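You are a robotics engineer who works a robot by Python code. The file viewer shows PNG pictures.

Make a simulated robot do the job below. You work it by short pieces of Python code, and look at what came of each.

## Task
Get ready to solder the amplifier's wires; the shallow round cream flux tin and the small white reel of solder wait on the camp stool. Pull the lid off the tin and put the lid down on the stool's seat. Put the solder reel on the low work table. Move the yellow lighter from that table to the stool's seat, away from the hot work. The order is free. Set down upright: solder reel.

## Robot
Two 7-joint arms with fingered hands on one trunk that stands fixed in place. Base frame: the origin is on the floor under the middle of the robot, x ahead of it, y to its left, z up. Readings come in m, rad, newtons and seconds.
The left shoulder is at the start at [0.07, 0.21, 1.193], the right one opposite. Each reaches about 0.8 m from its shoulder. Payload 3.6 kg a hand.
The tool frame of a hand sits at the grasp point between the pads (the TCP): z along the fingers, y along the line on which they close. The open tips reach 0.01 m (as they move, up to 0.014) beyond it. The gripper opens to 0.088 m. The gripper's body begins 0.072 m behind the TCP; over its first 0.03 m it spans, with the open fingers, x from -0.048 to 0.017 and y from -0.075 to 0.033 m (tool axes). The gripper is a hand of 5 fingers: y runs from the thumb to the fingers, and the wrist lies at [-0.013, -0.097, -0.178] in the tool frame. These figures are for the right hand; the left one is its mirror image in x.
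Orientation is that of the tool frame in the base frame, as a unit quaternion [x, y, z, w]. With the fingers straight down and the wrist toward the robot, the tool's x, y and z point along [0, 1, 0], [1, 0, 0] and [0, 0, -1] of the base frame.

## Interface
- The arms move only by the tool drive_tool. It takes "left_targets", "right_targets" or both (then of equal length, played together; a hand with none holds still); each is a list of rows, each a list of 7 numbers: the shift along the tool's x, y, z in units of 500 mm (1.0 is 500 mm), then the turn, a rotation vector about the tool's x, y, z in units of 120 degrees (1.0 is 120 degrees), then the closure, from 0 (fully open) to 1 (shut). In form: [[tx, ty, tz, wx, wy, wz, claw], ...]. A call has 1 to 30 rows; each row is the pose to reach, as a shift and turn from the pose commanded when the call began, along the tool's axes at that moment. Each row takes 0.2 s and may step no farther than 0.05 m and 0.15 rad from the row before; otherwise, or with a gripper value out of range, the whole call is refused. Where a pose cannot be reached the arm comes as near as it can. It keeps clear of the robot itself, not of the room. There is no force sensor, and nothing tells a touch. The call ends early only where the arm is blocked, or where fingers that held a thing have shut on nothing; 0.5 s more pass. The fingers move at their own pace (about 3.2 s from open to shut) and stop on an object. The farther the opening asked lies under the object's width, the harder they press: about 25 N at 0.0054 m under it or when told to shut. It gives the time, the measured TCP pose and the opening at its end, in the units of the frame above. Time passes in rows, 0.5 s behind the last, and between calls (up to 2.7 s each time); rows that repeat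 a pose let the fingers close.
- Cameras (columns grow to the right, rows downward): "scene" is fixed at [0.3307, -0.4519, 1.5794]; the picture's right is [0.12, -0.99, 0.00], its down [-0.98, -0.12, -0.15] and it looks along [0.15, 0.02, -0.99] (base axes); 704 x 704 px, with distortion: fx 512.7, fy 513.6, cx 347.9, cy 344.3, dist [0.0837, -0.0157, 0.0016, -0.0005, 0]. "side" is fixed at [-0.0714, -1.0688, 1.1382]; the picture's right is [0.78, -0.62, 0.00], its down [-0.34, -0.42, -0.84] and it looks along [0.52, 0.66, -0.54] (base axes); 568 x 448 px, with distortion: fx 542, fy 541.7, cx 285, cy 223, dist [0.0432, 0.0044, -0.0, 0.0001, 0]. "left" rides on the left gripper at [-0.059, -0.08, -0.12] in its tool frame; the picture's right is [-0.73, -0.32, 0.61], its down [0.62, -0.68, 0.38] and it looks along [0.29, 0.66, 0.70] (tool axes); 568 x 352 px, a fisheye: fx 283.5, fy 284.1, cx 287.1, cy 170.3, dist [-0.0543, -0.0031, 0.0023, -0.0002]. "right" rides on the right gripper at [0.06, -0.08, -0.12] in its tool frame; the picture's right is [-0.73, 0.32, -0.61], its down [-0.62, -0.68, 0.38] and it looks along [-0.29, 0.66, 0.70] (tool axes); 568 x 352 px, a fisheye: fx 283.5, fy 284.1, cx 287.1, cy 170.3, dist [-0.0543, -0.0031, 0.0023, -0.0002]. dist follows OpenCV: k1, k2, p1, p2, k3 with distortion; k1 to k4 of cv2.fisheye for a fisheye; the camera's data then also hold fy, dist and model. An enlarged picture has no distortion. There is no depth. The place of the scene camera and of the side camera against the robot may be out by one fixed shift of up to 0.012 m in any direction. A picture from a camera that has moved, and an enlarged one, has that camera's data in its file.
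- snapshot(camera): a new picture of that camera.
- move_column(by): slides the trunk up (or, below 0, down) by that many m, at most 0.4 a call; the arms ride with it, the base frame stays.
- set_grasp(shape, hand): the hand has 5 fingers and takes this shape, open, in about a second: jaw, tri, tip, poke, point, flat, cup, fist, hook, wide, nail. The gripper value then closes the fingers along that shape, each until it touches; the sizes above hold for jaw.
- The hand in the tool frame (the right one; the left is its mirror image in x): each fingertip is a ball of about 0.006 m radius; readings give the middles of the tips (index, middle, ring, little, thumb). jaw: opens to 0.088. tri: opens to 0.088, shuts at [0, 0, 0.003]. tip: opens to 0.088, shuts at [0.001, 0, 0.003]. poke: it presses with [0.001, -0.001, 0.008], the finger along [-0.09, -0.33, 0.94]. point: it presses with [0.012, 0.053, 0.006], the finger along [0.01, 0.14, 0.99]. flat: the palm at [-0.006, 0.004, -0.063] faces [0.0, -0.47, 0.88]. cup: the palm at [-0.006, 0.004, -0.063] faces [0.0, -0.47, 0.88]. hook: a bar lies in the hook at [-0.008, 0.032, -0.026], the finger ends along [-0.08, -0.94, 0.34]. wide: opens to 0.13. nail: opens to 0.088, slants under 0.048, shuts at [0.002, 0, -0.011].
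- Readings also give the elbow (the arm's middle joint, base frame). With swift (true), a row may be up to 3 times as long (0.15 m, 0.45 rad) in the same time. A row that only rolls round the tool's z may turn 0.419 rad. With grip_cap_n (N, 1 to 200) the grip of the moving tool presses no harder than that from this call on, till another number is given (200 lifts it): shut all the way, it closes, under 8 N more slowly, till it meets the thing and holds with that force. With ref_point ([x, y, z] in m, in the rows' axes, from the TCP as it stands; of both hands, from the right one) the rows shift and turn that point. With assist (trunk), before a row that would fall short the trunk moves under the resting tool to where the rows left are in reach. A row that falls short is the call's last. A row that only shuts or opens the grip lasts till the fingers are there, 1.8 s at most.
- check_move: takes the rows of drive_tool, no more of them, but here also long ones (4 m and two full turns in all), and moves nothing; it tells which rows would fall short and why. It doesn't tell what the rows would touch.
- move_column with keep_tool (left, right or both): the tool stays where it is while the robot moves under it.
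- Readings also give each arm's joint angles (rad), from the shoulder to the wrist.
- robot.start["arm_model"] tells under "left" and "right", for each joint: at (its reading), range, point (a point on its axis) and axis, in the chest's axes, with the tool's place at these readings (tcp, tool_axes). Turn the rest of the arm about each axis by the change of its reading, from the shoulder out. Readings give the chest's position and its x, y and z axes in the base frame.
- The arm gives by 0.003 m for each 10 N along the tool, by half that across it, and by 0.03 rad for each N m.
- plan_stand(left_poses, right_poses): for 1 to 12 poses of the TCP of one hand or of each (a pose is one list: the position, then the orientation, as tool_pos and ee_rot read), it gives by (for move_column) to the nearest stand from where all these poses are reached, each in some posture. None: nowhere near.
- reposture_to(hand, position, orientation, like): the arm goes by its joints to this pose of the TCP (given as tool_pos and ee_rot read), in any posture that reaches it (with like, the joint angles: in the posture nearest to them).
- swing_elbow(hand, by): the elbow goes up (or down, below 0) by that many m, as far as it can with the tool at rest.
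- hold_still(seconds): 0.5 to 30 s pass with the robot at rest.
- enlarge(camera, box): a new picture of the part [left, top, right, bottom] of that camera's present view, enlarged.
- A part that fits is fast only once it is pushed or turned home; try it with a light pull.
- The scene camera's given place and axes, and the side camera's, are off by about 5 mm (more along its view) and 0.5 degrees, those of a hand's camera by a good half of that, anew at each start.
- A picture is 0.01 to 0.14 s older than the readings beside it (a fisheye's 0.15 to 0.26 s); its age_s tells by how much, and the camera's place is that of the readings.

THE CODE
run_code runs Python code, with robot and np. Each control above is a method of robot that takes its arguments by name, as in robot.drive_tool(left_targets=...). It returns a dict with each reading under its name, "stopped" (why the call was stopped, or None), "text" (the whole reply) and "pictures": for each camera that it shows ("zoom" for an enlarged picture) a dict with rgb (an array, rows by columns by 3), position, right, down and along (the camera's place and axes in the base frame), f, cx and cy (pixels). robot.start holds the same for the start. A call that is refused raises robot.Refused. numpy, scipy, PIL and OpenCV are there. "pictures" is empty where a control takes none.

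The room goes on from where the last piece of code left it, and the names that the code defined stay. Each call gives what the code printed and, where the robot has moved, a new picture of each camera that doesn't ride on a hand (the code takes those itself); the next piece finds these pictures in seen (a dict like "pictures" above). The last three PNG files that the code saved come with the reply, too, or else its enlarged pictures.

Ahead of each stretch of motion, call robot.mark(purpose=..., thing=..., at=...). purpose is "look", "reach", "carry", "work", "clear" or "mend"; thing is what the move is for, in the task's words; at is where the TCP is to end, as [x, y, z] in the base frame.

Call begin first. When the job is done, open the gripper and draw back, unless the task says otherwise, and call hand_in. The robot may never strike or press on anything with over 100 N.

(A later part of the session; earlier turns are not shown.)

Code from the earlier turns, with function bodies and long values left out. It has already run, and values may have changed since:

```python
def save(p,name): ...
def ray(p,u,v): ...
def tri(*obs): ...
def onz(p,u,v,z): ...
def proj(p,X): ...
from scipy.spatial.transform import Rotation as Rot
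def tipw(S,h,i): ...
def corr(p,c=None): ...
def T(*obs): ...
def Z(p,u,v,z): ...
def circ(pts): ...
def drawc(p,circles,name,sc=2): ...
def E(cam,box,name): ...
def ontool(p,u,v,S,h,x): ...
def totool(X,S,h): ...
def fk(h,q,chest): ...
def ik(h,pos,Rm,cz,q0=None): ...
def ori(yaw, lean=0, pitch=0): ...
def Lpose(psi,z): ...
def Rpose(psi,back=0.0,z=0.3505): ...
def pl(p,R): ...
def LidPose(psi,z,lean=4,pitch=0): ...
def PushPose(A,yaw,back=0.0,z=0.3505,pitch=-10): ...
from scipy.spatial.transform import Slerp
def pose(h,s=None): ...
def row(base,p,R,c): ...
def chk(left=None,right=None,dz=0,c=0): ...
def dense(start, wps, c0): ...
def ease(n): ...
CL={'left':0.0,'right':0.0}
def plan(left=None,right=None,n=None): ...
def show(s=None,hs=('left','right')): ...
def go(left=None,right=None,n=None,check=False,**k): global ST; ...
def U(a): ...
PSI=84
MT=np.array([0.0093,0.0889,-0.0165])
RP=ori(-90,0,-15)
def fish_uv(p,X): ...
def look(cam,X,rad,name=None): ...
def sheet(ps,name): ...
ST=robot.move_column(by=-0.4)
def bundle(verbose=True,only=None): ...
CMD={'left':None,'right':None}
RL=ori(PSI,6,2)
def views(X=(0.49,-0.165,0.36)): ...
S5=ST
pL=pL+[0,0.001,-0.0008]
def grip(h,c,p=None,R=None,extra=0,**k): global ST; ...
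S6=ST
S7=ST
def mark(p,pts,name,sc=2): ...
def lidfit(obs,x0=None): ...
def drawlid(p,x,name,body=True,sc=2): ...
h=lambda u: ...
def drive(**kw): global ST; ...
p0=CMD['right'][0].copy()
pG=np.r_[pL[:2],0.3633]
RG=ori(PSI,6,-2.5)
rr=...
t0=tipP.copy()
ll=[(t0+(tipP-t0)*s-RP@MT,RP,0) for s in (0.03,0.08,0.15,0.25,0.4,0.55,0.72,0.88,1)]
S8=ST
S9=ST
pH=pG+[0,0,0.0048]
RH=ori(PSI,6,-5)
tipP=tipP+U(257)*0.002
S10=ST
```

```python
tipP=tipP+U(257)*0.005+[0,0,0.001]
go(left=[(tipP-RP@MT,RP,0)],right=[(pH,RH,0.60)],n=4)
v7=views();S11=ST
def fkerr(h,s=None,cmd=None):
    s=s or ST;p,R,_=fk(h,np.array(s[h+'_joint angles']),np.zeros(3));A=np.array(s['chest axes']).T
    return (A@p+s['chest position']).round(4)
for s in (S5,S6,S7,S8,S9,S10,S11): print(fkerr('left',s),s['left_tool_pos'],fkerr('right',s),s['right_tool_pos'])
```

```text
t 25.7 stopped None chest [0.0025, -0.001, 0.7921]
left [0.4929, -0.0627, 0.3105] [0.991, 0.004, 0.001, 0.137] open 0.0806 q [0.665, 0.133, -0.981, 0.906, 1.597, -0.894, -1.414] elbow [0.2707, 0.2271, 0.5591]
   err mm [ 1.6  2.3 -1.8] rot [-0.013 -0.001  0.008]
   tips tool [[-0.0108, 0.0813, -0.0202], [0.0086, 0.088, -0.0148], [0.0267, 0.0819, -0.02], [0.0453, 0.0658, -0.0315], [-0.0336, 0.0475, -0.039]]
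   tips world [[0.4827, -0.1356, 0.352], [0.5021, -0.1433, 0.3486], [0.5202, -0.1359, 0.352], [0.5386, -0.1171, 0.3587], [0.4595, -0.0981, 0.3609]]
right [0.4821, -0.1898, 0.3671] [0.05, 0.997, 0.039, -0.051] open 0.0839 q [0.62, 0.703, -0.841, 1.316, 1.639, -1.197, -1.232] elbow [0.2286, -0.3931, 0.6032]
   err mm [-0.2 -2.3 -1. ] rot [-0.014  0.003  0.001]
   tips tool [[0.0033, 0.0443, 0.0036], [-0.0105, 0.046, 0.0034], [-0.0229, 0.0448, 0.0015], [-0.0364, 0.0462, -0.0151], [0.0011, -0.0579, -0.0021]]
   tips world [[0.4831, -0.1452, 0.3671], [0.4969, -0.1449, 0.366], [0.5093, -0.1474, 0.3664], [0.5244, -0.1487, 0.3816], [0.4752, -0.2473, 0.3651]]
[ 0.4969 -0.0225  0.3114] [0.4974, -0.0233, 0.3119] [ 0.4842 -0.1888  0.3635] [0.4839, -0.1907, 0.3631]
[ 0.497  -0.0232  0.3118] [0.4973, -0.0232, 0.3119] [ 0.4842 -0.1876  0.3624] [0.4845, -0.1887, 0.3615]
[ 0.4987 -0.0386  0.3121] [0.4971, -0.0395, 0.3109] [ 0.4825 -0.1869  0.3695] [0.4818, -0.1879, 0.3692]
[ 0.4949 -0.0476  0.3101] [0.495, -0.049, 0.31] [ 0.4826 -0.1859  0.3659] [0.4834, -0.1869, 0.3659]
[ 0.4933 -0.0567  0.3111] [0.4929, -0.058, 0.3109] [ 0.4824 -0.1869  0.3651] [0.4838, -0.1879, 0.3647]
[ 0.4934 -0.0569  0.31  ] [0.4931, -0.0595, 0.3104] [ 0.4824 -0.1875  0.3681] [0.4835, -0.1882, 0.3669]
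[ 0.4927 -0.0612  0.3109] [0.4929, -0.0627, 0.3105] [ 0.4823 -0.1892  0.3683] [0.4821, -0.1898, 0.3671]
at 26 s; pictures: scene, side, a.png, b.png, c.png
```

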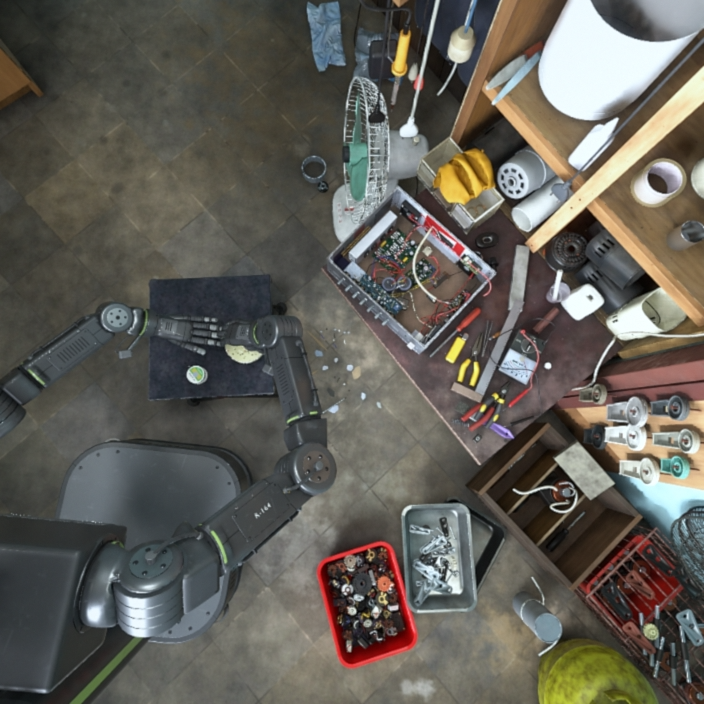

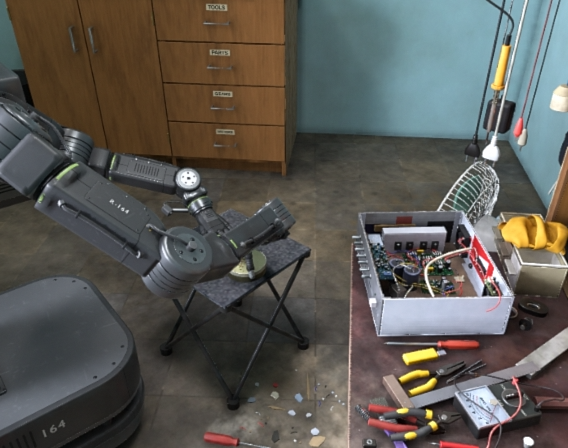

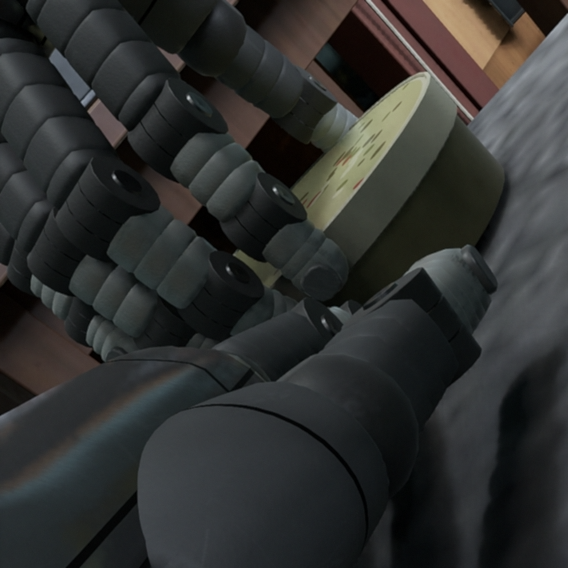

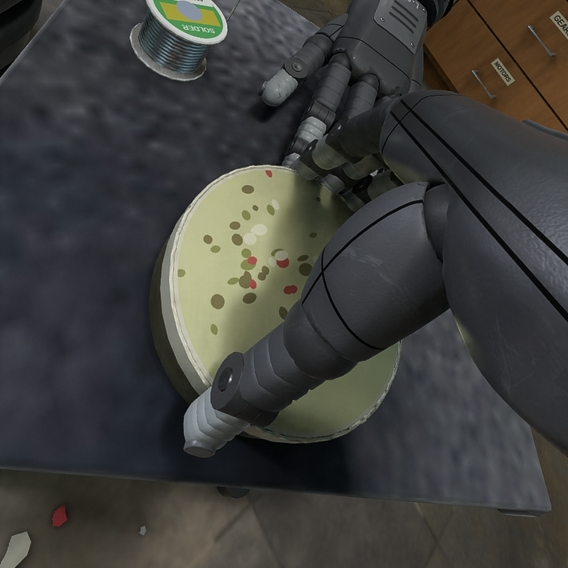

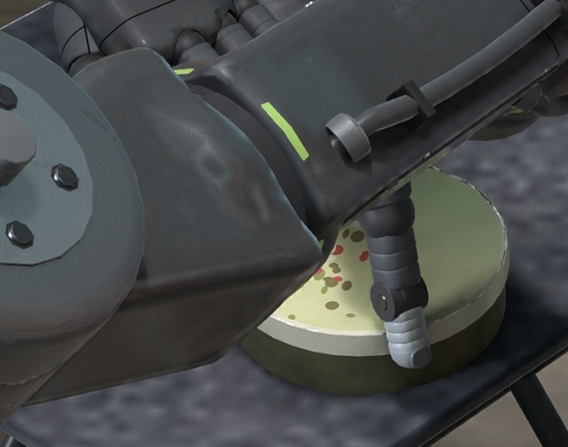

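```python
pH=pH+[0,0,0.004];RH=ori(PSI,6,-7)
robot.mark(purpose='work',thing='lid of the flux tin',at=pH.tolist())
go(right=[(pH,RH,0.60)],n=4);show(hs=('left',))
v8=views();S12=ST
```

```text
t 27.1 stopped None chest [0.0026, -0.0011, 0.7921]
right [0.4807, -0.1922, 0.3711] [0.052, 0.996, 0.058, -0.049] open 0.082 q [0.604, 0.71, -0.819, 1.312, 1.674, -1.197, -1.262] elbow [0.2247, -0.391, 0.6027]
   err mm [-1.6 -4.7 -1. ] rot [-0.012  0.001 -0.005]
   tips tool [[0.005, 0.044, 0.0033], [-0.0096, 0.0446, 0.004], [-0.0229, 0.0448, 0.0015], [-0.0364, 0.0462, -0.0151], [0.0011, -0.0579, -0.0021]]
   tips world [[0.4803, -0.1478, 0.3732], [0.4947, -0.1486, 0.3711], [0.5081, -0.15, 0.3722], [0.5232, -0.1519, 0.3874], [0.4735, -0.2495, 0.3669]]
t 27.1 stopped None chest [0.0026, -0.0011, 0.7921]
left [0.493, -0.0625, 0.3106] [0.99, 0.003, 0.001, 0.139] open 0.0806 q [0.663, 0.134, -0.979, 0.908, 1.6, -0.894, -1.417] elbow [0.2707, 0.2271, 0.5591]
   err mm [ 1.7  2.5 -1.7] rot [-0.017 -0.001  0.006]
   tips tool [[-0.0108, 0.0813, -0.0202], [0.0084, 0.0895, -0.0164], [0.0267, 0.0819, -0.02], [0.0453, 0.0658, -0.0315], [-0.0336, 0.0475, -0.039]]
   tips world [[0.4826, -0.1352, 0.3524], [0.5019, -0.144, 0.351], [0.5201, -0.1356, 0.3524], [0.5386, -0.1168, 0.3591], [0.4596, -0.0976, 0.3611]]
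at 27 s; pictures: scene, side, a.png, b.png, c.png
```

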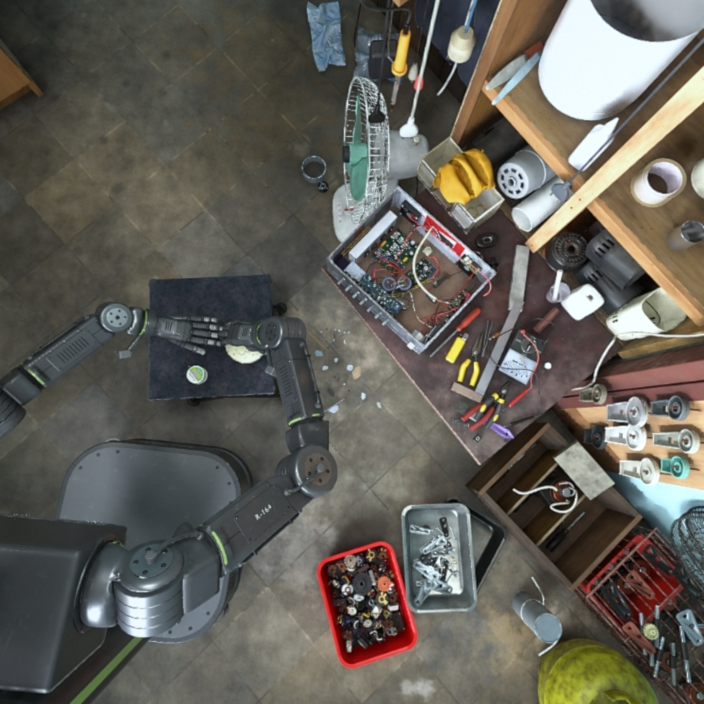

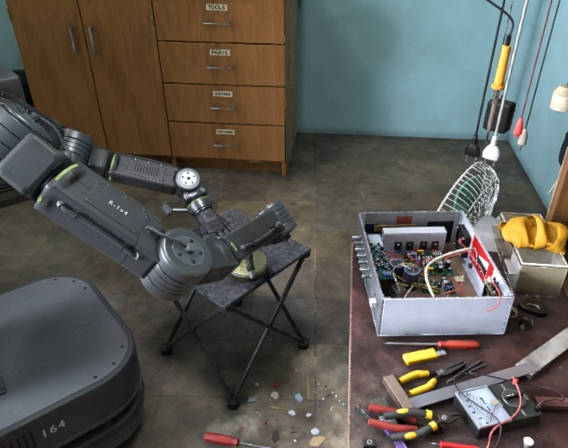

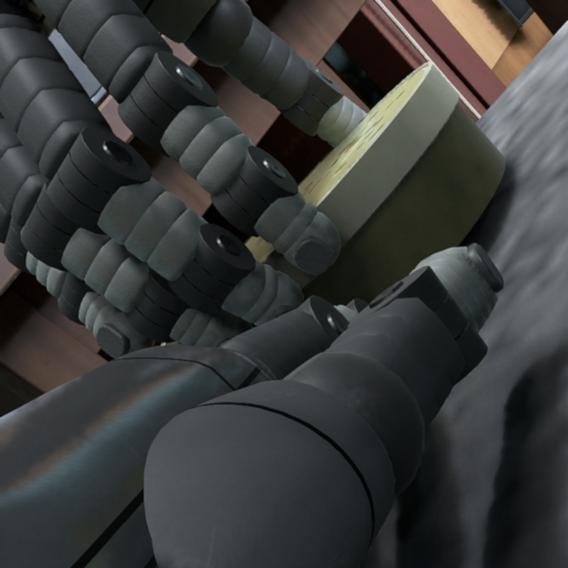

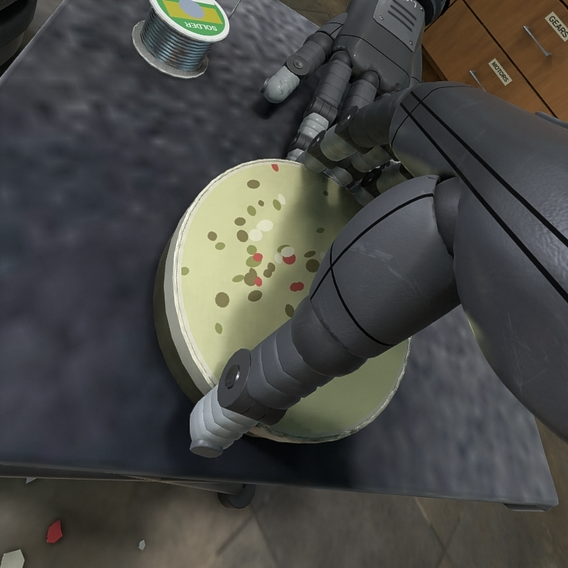

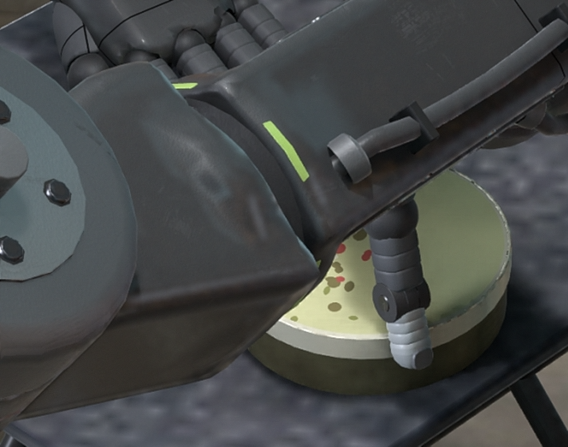

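```python
a,b,c=v8
x8=lidfit([(b,'A',275,168),(b,'C',222.5,300),(b,'D',253.5,184),(b,'F',185,271),(b,'G',218.5,328.5),(b,'E',325,193),(c,'C',335,307),(c,'G',353,316.5),(c,'F',295,319)])
drawlid(a,x8,'a.png');drawlid(c,x8,'c.png')
def rel(x):
    Rl=Rot.from_rotvec(x[3:])
    for hh in('left','right'):
      for i in (0,1,2,4):
        l=Rl.inv().apply(tipw(ST,hh,i)-x[:3]);print(hh,i,'rad',np.hypot(*l[:2]).round(4),'ang',np.degrees(np.arctan2(l[1],l[0])).round(0),'z',l[2].round(4))
    for A in (0,90,180,270): print(A,(x[:3]+Rl.apply(U(A)*0.0483+[0,0,-0.026])).round(4))
rel(x8)
d=look('scene',[0.49,-0.14,0.365],0.09,'b.png')
```

```text
lid [ 0.4936 -0.1968  0.3699] [ 5.7 -0.6 -1.6] res mm 0.58
left 0 rad 0.0607 ang 102.0 z -0.0233
left 1 rad 0.0514 ang 83.0 z -0.0241
left 2 rad 0.0648 ang 68.0 z -0.0237
left 4 rad 0.1037 ang 111.0 z -0.0181
right 0 rad 0.0509 ang 107.0 z -0.0013
right 1 rad 0.0481 ang 90.0 z -0.0036
right 2 rad 0.049 ang 74.0 z -0.0025
right 4 rad 0.0565 ang -109.0 z 0.0025
0 [ 0.5422 -0.1956  0.3444]
90 [ 0.4952 -0.1462  0.3488]
180 [ 0.4456 -0.1929  0.3436]
270 [ 0.4926 -0.2423  0.3392]
at 27 s; pictures: a.png, c.png, b.png
```

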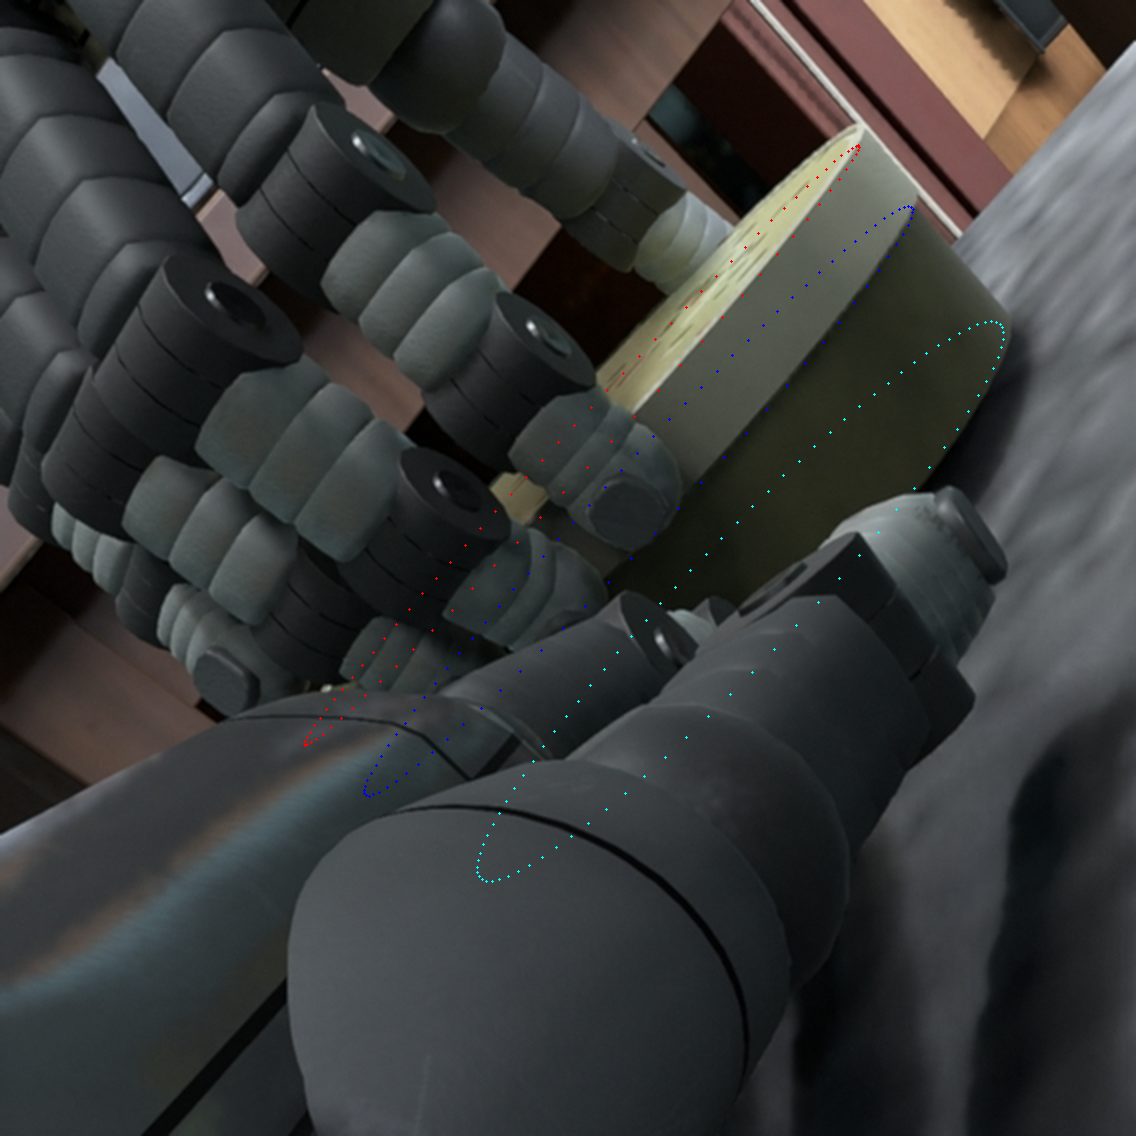

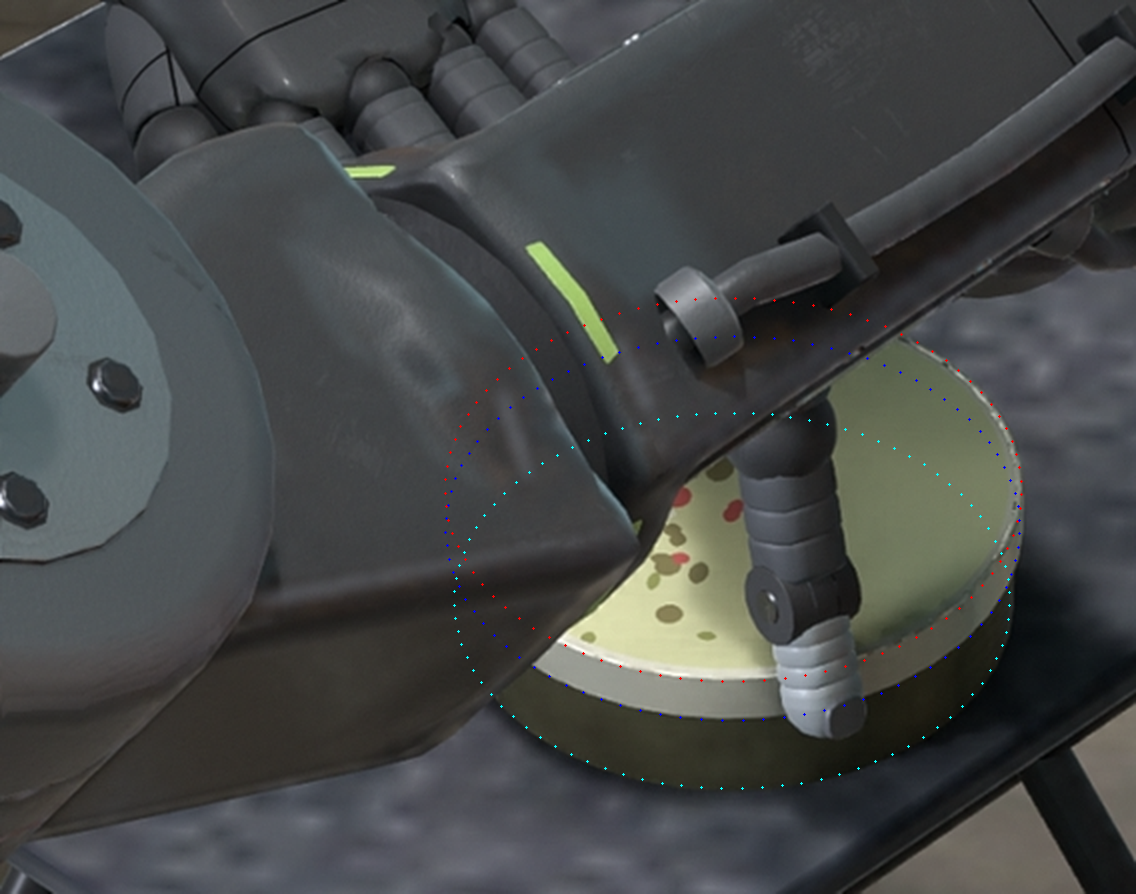

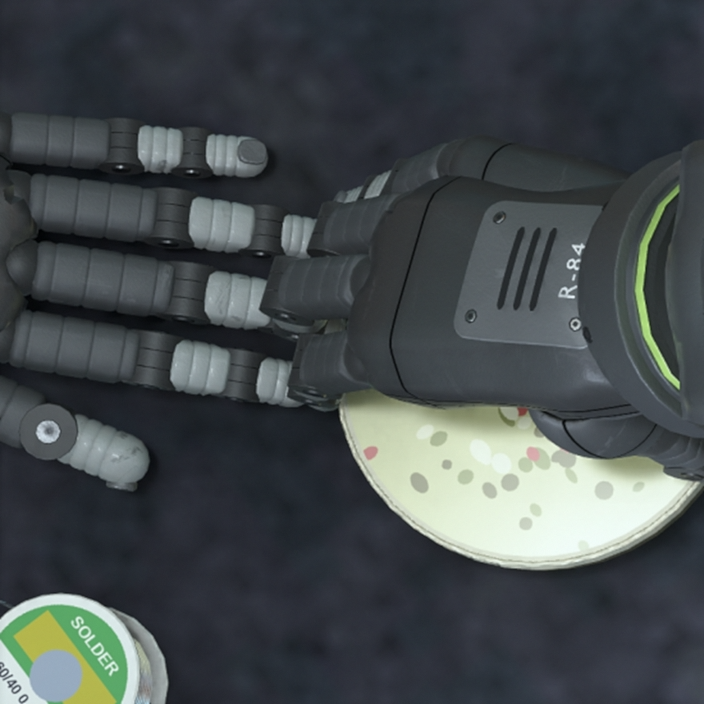

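```python
pH=pH+[0,0,0.002];RH=ori(PSI,6,-9)
tipP=tipP+[0,0,-0.004]
robot.mark(purpose='work',thing='lid of the flux tin',at=pH.tolist())
go(left=[(tipP-RP@MT,RP,0)],right=[(pH,RH,0.60)],n=3)
v9=views();S13=ST
```

```text
t 28.4 stopped None chest [0.0025, -0.0011, 0.7921]
left [0.4925, -0.0623, 0.3086] [0.99, 0.005, 0.001, 0.144] open 0.0806 q [0.66, 0.126, -0.969, 0.885, 1.613, -0.895, -1.447] elbow [0.2724, 0.2252, 0.5594]
   err mm [1.2 2.7 0.3] rot [-0.027 -0.001  0.01 ]
   tips tool [[-0.0108, 0.0813, -0.0202], [0.0093, 0.0911, -0.0188], [0.0267, 0.0819, -0.02], [0.0453, 0.0658, -0.0315], [-0.0336, 0.0475, -0.039]]
   tips world [[0.4824, -0.1346, 0.3511], [0.5026, -0.1442, 0.3526], [0.5199, -0.1348, 0.3511], [0.5383, -0.1159, 0.3576], [0.4592, -0.0971, 0.3595]]
right [0.4834, -0.1918, 0.3726] [0.049, 0.995, 0.073, -0.05] open 0.0823 q [0.597, 0.705, -0.801, 1.295, 1.705, -1.208, -1.299] elbow [0.2238, -0.3921, 0.5979]
   err mm [ 1.1 -4.3 -1.5] rot [-0.016  0.005 -0.001]
   tips tool [[0.0046, 0.0434, 0.0033], [-0.0096, 0.0446, 0.004], [-0.0232, 0.0434, 0.0007], [-0.0364, 0.0462, -0.0151], [0.0009, -0.0585, -0.0016]]
   tips world [[0.4831, -0.1482, 0.3759], [0.4972, -0.1482, 0.3739], [0.5109, -0.1511, 0.3755], [0.5257, -0.1519, 0.3901], [0.4765, -0.2496, 0.3661]]
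at 28 s; pictures: scene, side, a.png, b.png, c.png
```

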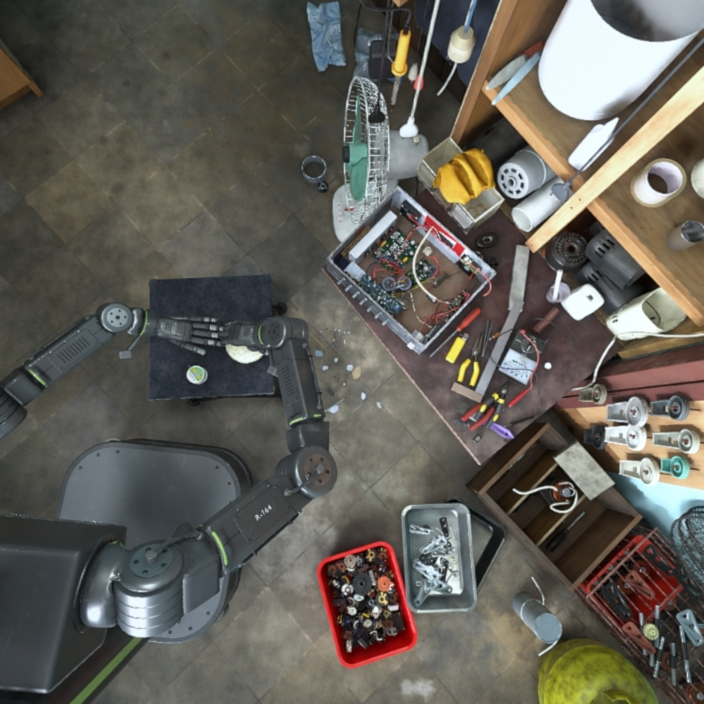

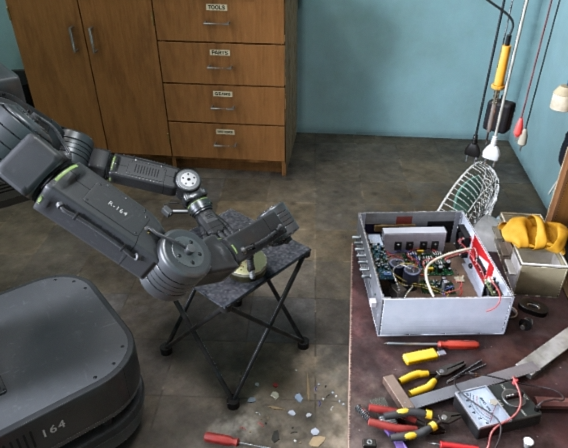

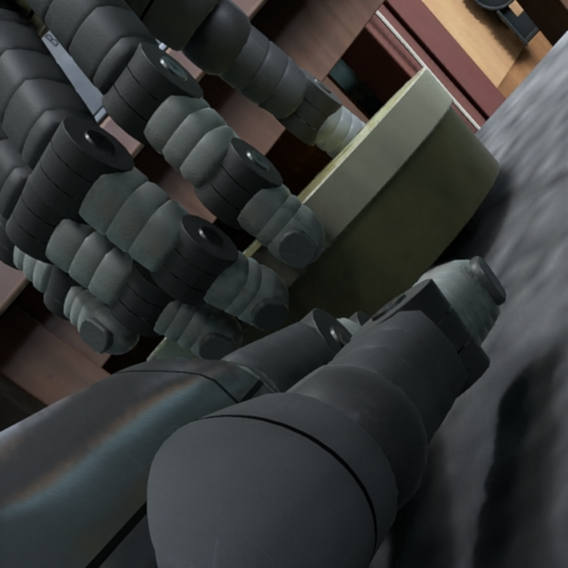

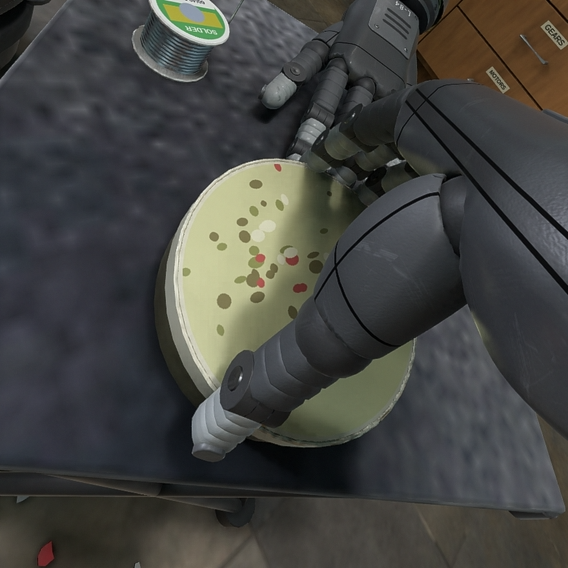

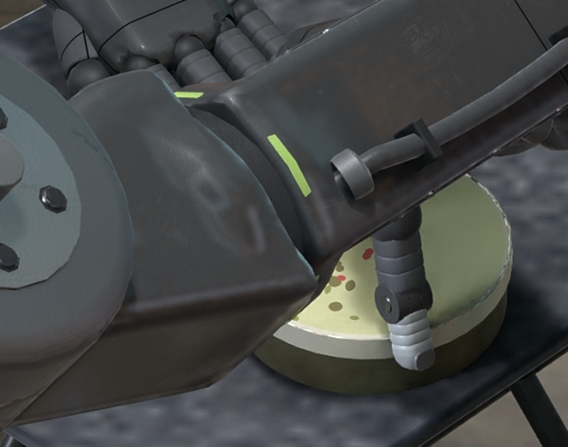

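```python
pH=pH+[0,0,0.004];RH=ori(PSI,6,-10.5)
tipP=tipP+[0,0,-0.003]
robot.mark(purpose='work',thing='lid of the flux tin',at=pH.tolist())
go(left=[(tipP-RP@MT,RP,0)],right=[(pH,RH,0.60)],n=3)
v10=views();S14=ST
```

```text
t 29.6 stopped None chest [0.0026, -0.0011, 0.7921]
left [0.4925, -0.0628, 0.3072] [0.989, 0.007, 0.001, 0.146] open 0.0806 q [0.656, 0.124, -0.963, 0.878, 1.618, -0.894, -1.457] elbow [0.2745, 0.2233, 0.5583]
   err mm [1.2 2.2 1.9] rot [-0.031 -0.     0.014]
   tips tool [[-0.0108, 0.0813, -0.0202], [0.0104, 0.0929, -0.023], [0.0267, 0.0819, -0.02], [0.0453, 0.0658, -0.0315], [-0.0336, 0.0475, -0.039]]
   tips world [[0.4827, -0.1349, 0.35], [0.5041, -0.1449, 0.3561], [0.5202, -0.135, 0.35], [0.5386, -0.116, 0.3564], [0.4594, -0.0975, 0.3583]]
right [0.4812, -0.1932, 0.3763] [0.05, 0.994, 0.083, -0.052] open 0.0844 q [0.593, 0.709, -0.789, 1.297, 1.724, -1.213, -1.304] elbow [0.2234, -0.3945, 0.6005]
   err mm [-1.1 -5.7 -1.8] rot [-0.022  0.011 -0.003]
   tips tool [[0.0044, 0.0415, 0.0035], [-0.009, 0.0438, 0.0056], [-0.0238, 0.0434, 0.002], [-0.0364, 0.0462, -0.0151], [0.0009, -0.0585, -0.0016]]
   tips world [[0.481, -0.1515, 0.38], [0.4943, -0.1501, 0.3768], [0.5093, -0.1524, 0.3786], [0.5236, -0.1537, 0.3944], [0.4741, -0.2508, 0.3686]]
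at 30 s; pictures: scene, side, a.png, b.png, c.png
```

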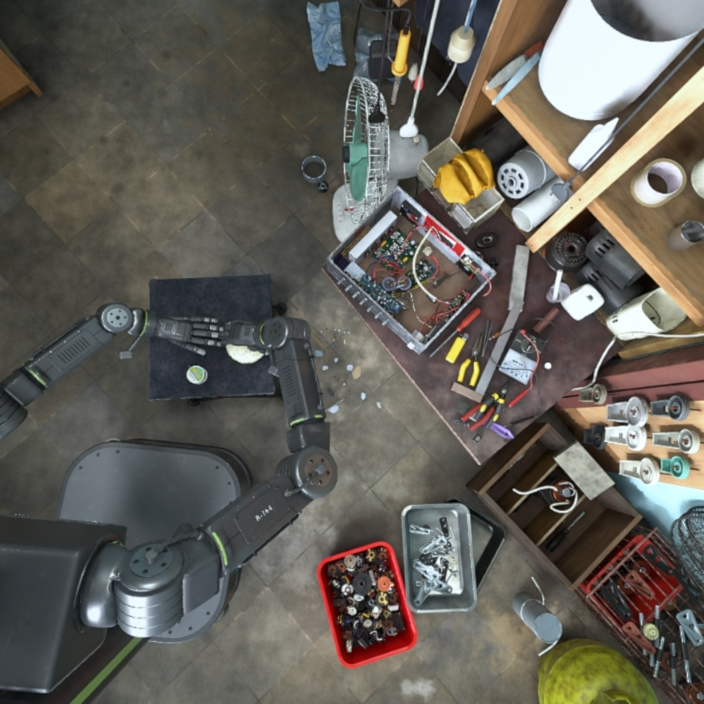

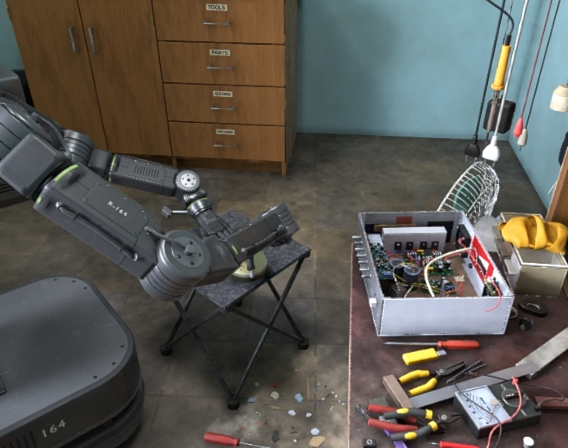

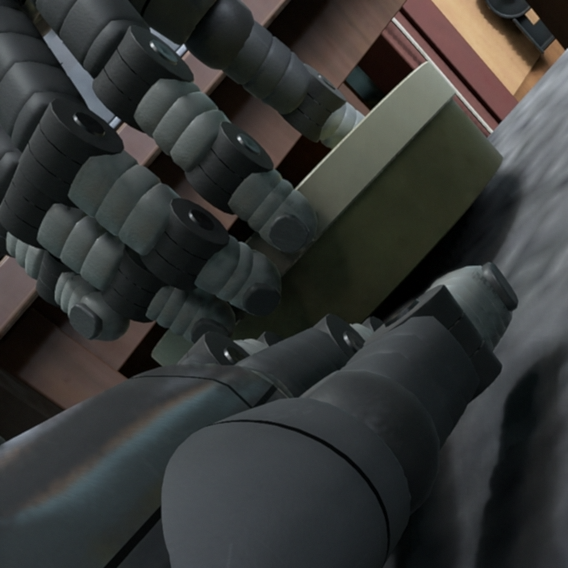

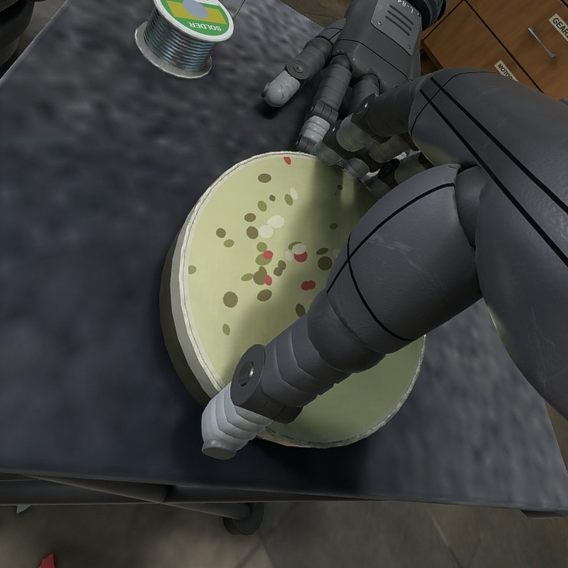

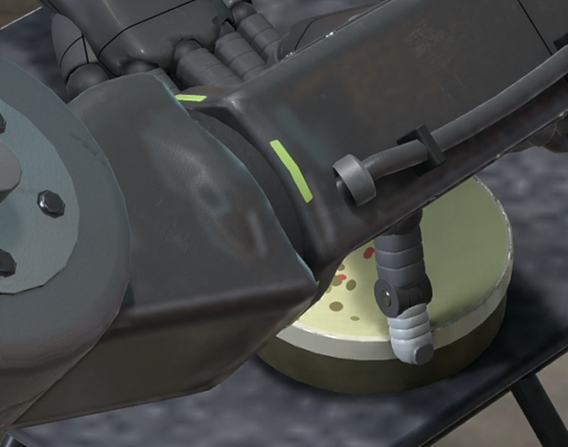

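```python
pH=pH+[0,0,0.002];RH=ori(PSI,6,-12.5)
MT2=np.array([0.0104,0.0929,-0.023])
tipnow=CMD['left'][0]+RP@MT2
RP=ori(-90,0,-8);tipnow=tipnow+U(257)*0.0015+[0,0,-0.003]
robot.mark(purpose='work',thing='lid of the flux tin',at=pH.tolist())
go(left=[(tipnow-RP@MT2,RP,0)],right=[(pH,RH,0.60)],n=4)
v11=views();S15=ST
```

```text
t 31.1 stopped None chest [0.0003, -0.0002, 0.7921]
left [0.4906, -0.0624, 0.3132] [0.997, 0.0, 0.002, 0.078] open 0.0 q [0.709, 0.14, -1.066, 0.963, 1.466, -0.89, -1.23] elbow [0.2786, 0.2297, 0.5678]
   err mm [-0.4 -1.   0.4] rot [-0.017 -0.004  0.   ]
   tips tool [[-0.0099, 0.0816, -0.0209], [0.0077, 0.0904, -0.0176], [0.0267, 0.0819, -0.02], [0.0453, 0.0658, -0.0315], [-0.0336, 0.0475, -0.039]]
   tips world [[0.4806, -0.1398, 0.3465], [0.4982, -0.149, 0.3447], [0.5172, -0.1402, 0.3458], [0.5358, -0.1225, 0.3547], [0.4568, -0.1033, 0.359]]
right [0.4846, -0.1898, 0.3884] [0.048, 0.993, 0.099, -0.044] open 0.0801 q [0.59, 0.714, -0.768, 1.307, 1.754, -1.218, -1.316] elbow [0.2199, -0.3937, 0.6007]
   err mm [ 2.3 -2.3  8.3] rot [-0.025 -0.003 -0.003]
   tips tool [[0.0061, 0.0409, 0.0046], [-0.009, 0.0438, 0.0043], [-0.0231, 0.0441, 0.0007], [-0.0361, 0.0428, -0.0127], [-0.001, -0.0382, 0.0041]]
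   tips world [[0.4824, -0.1484, 0.3924], [0.4977, -0.147, 0.3918], [0.512, -0.1486, 0.394], [0.5258, -0.1537, 0.4055], [0.4813, -0.2263, 0.377]]
at 31 s; pictures: scene, side, a.png, b.png, c.png
```

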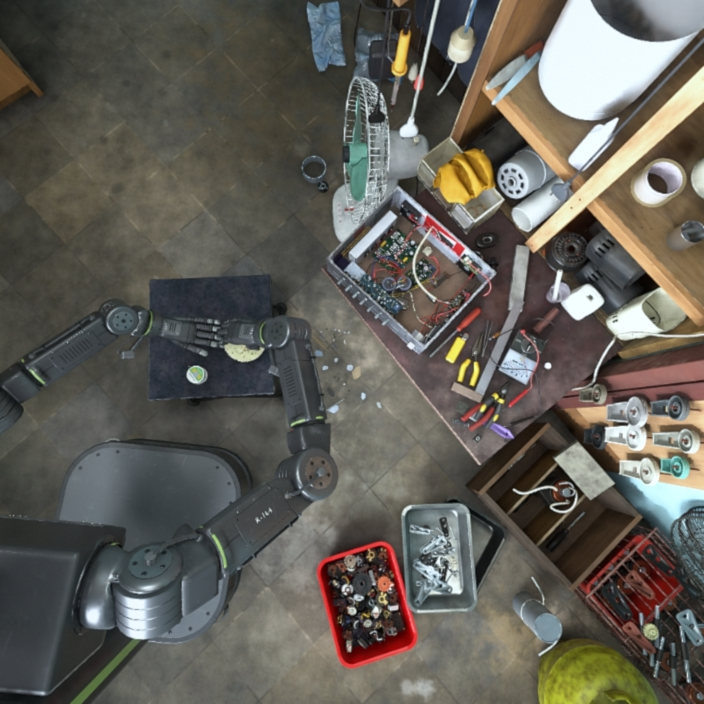

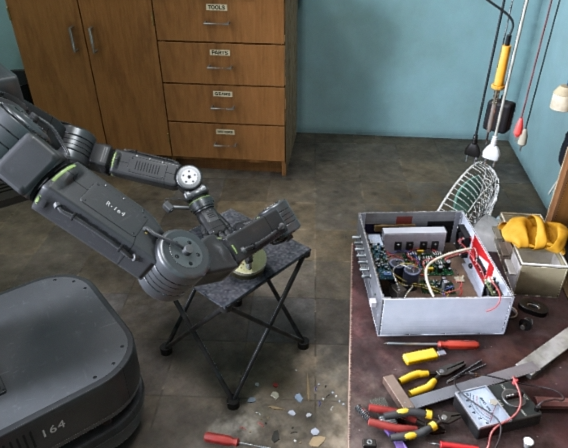

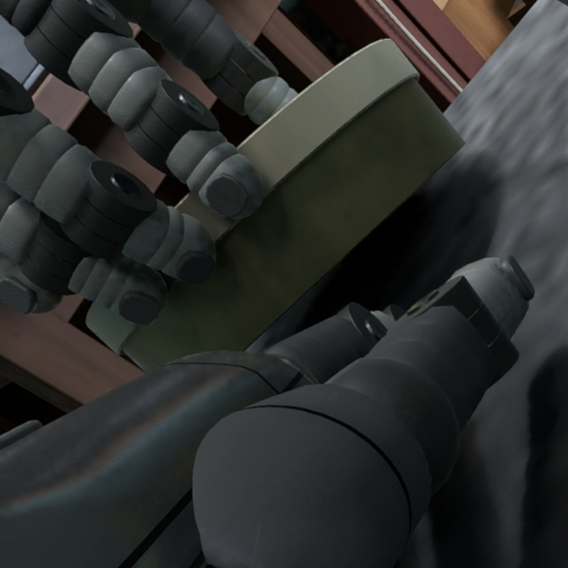

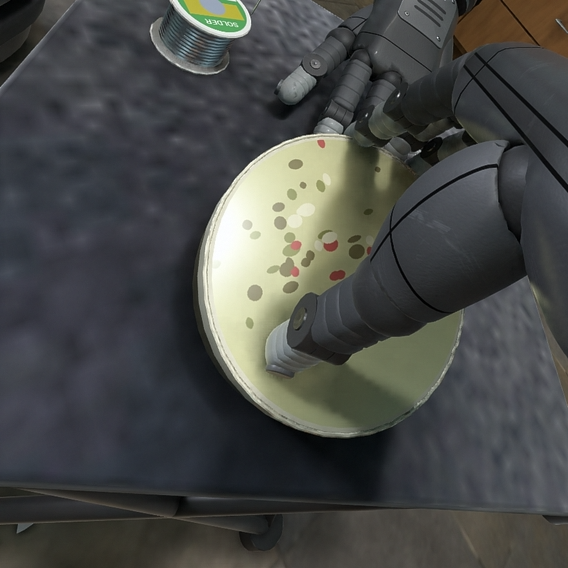

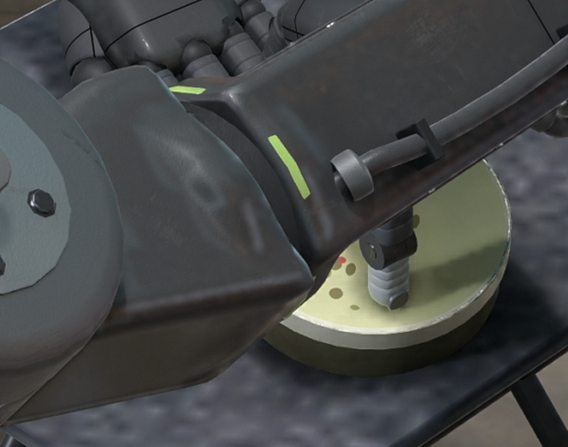

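```python
a,b,c=v11
x11=lidfit([(b,'A',321.5,144),(b,'C',254.5,293),(b,'D',296,164),(b,'G',249.5,323),(b,'E',376.5,169),(c,'C',336.5,293),(c,'G',354.5,307.5),(c,'F',297,301)])
drawlid(a,x11,'a.png');drawlid(c,x11,'c.png');rel(x11)
d=look('scene',[0.49,-0.17,0.365],0.09,'b.png')
```

```text
lid [ 0.4957 -0.1975  0.3794] [18.5 -0.6 -1.4] res mm 0.78
left 0 rad 0.0471 ang 111.0 z -0.0493
left 1 rad 0.0351 ang 88.0 z -0.0484
left 2 rad 0.0484 ang 66.0 z -0.0503
left 4 rad 0.0919 ang 117.0 z -0.0487
right 0 rad 0.0524 ang 106.0 z -0.0031
right 1 rad 0.0519 ang 89.0 z -0.0044
right 2 rad 0.0535 ang 74.0 z -0.0019
right 4 rad 0.0315 ang -116.0 z 0.007
0 [ 0.5444 -0.1906  0.355 ]
90 [ 0.4972 -0.1435  0.3701]
180 [ 0.4478 -0.188   0.3545]
270 [ 0.495  -0.2351  0.3394]
at 31 s; pictures: a.png, c.png, b.png
```

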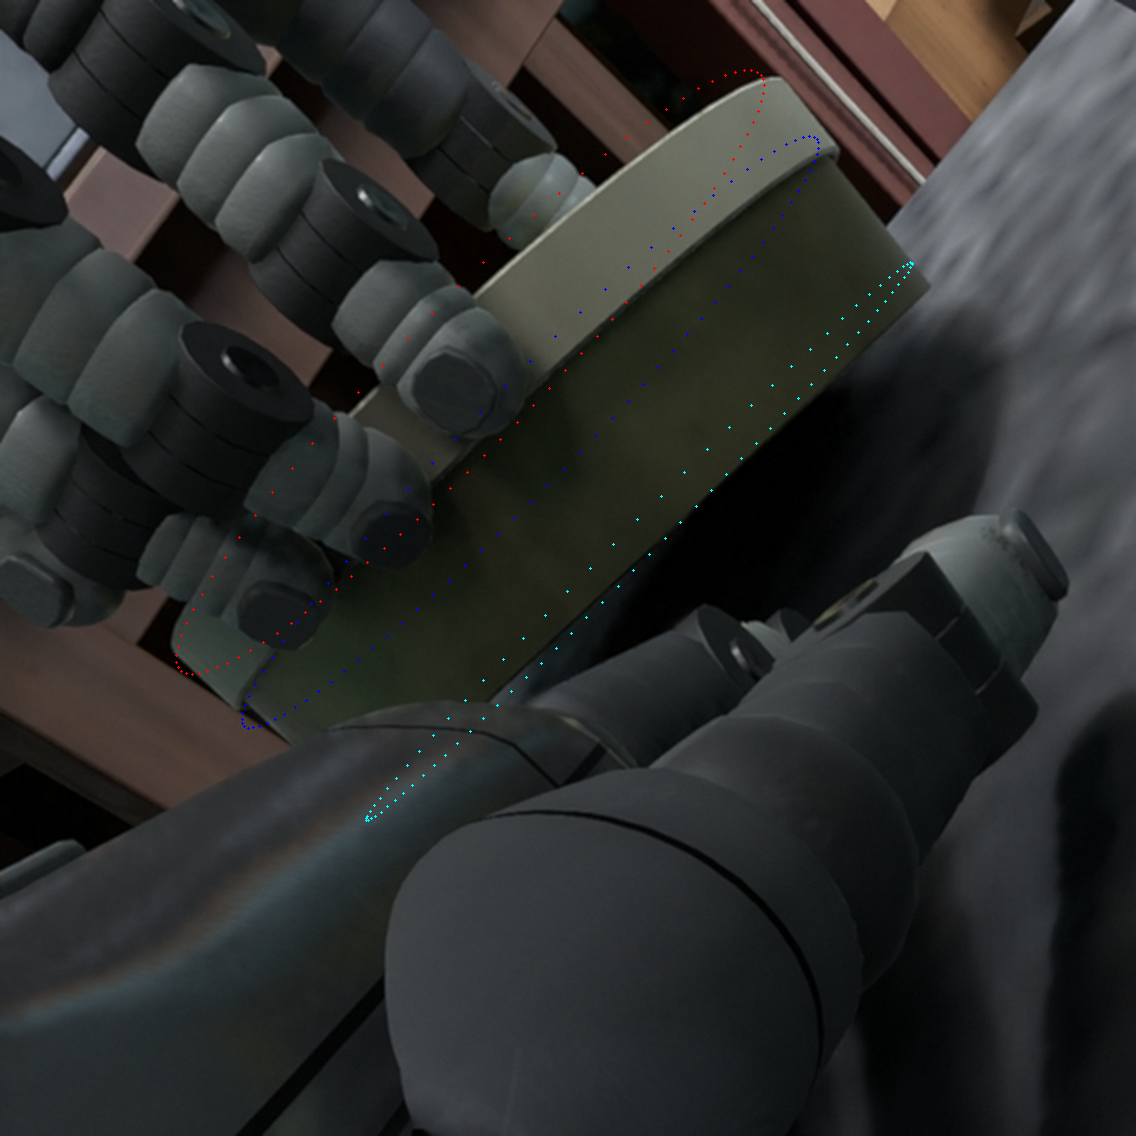

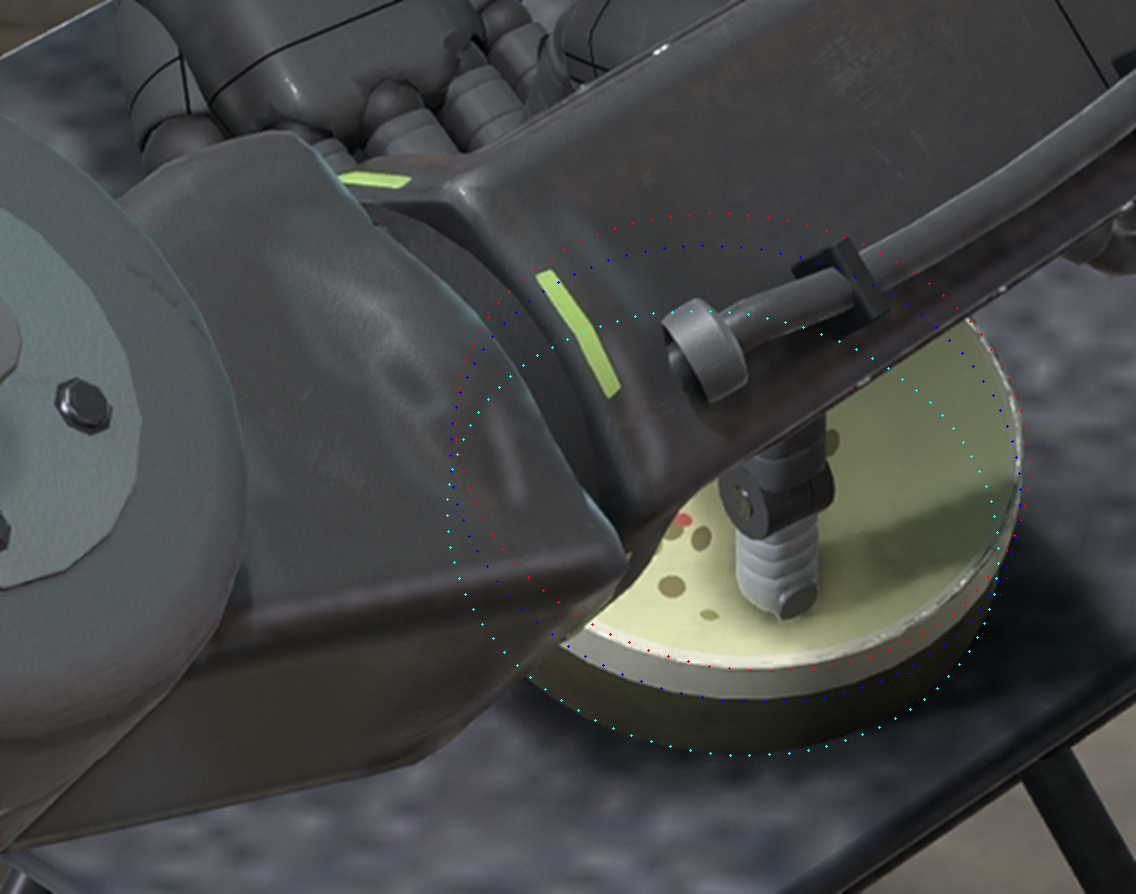

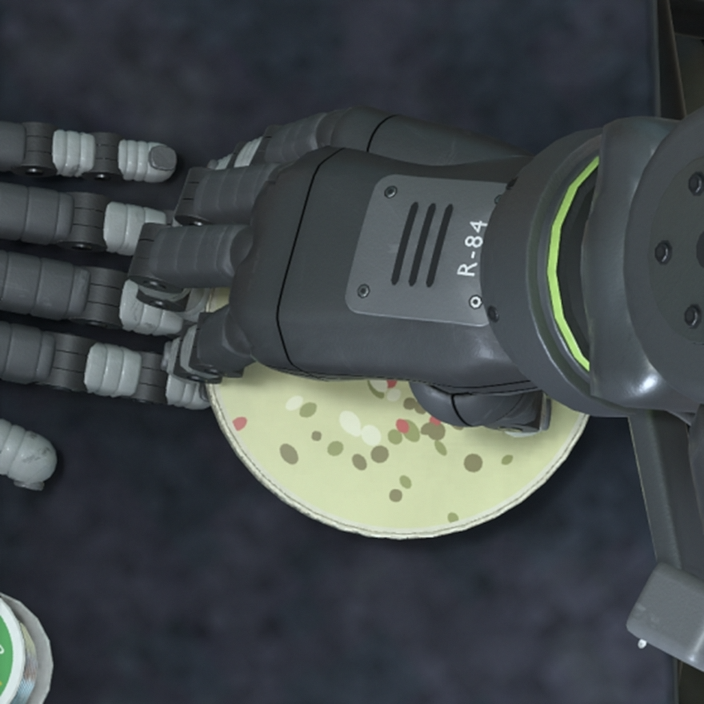

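```python
piv=np.array([0.494,-0.235,0.341]);p0,R0=CMD['right']
TC2=np.array([0.4945,-0.187]);AP=84
RP=ori(-96,0,-2);tipP=np.r_[TC2,0.353]+U(AP)*(0.055+0.022)
l0,RL0=CMD['left'];l1=tipP-RP@MT
robot.mark(purpose='mend',thing='flux tin',at=[0.483,-0.178,0.37])
sl=Slerp([0,1],Rot.from_matrix(np.array([RL0,RP])))
ls=[0.1,0.35,0.62,0.82,0.93,0.97,0.99,1,1];rs=[0.01,0.05,0.15,0.32,0.52,0.72,0.87,0.96,1]
ll=[(l0+(l1-l0)*s+[0,0,0.003*np.sin(np.pi*min(1,s**0.5))],sl(s).as_matrix(),0) for s in ls]
rr=[]
for s in rs:
    Q=Rot.from_euler('x',-18*s,degrees=True);rr.append((piv+Q.apply(p0-piv)+[0,0,0.004*s**2],Q.as_matrix()@R0,0.6))
print(robot.check_move(left_targets=[row(CMD['left'],*w) for w in ll],right_targets=[row(CMD['right'],*w) for w in rr])['text'][:200])
drive(left=ll,right=rr)
v12=views();S16=ST
```

```text
every row is in reach
left fingertips at the last pose, as now bent (base frame): [[0.484, -0.1, 0.356], [0.501, -0.111, 0.353], [0.521, -0.105, 0.355], [0.542, -0.09, 0.367], [0.464, -0.063, 0.373]]

t 33.5 stopped None chest [0.0008, 0.0001, 0.7921]
left [0.5032, -0.021, 0.3336] [0.998, -0.052, 0.002, 0.02] open 0.0806 q [0.787, 0.199, -1.098, 1.007, 1.438, -1.033, -1.222] elbow [0.2958, 0.2494, 0.5878]
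   err mm [0.7 0.7 0.2] rot [-0.005 -0.006  0.001]
   tips tool [[-0.0097, 0.0799, -0.0215], [0.0085, 0.0896, -0.0162], [0.0267, 0.0819, -0.02], [0.0453, 0.0658, -0.0315], [-0.0336, 0.0475, -0.039]]
   tips world [[0.4852, -0.0985, 0.3582], [0.5023, -0.1103, 0.3534], [0.5212, -0.1044, 0.357], [0.5414, -0.0898, 0.368], [0.4648, -0.0632, 0.3743]]
right [0.4837, -0.1757, 0.3752] [0.051, 0.997, -0.055, -0.036] open 0.0794 q [0.686, 0.686, -0.932, 1.429, 1.417, -1.21, -1.002] elbow [0.2433, -0.3848, 0.6078]
   err mm [1.4 2.1 7.7] rot [-0.02  -0.004  0.005]
   tips tool [[0.0056, 0.0398, 0.0049], [-0.0093, 0.0432, 0.0046], [-0.0231, 0.0441, 0.0007], [-0.0361, 0.0428, -0.0127], [-0.0017, -0.0356, 0.0042]]
   tips world [[0.4817, -0.1363, 0.3662], [0.4968, -0.1345, 0.3651], [0.5109, -0.1346, 0.368], [0.5247, -0.1358, 0.3806], [0.4816, -0.2115, 0.375]]
at 34 s; pictures: scene, side, a.png, b.png, c.png
```

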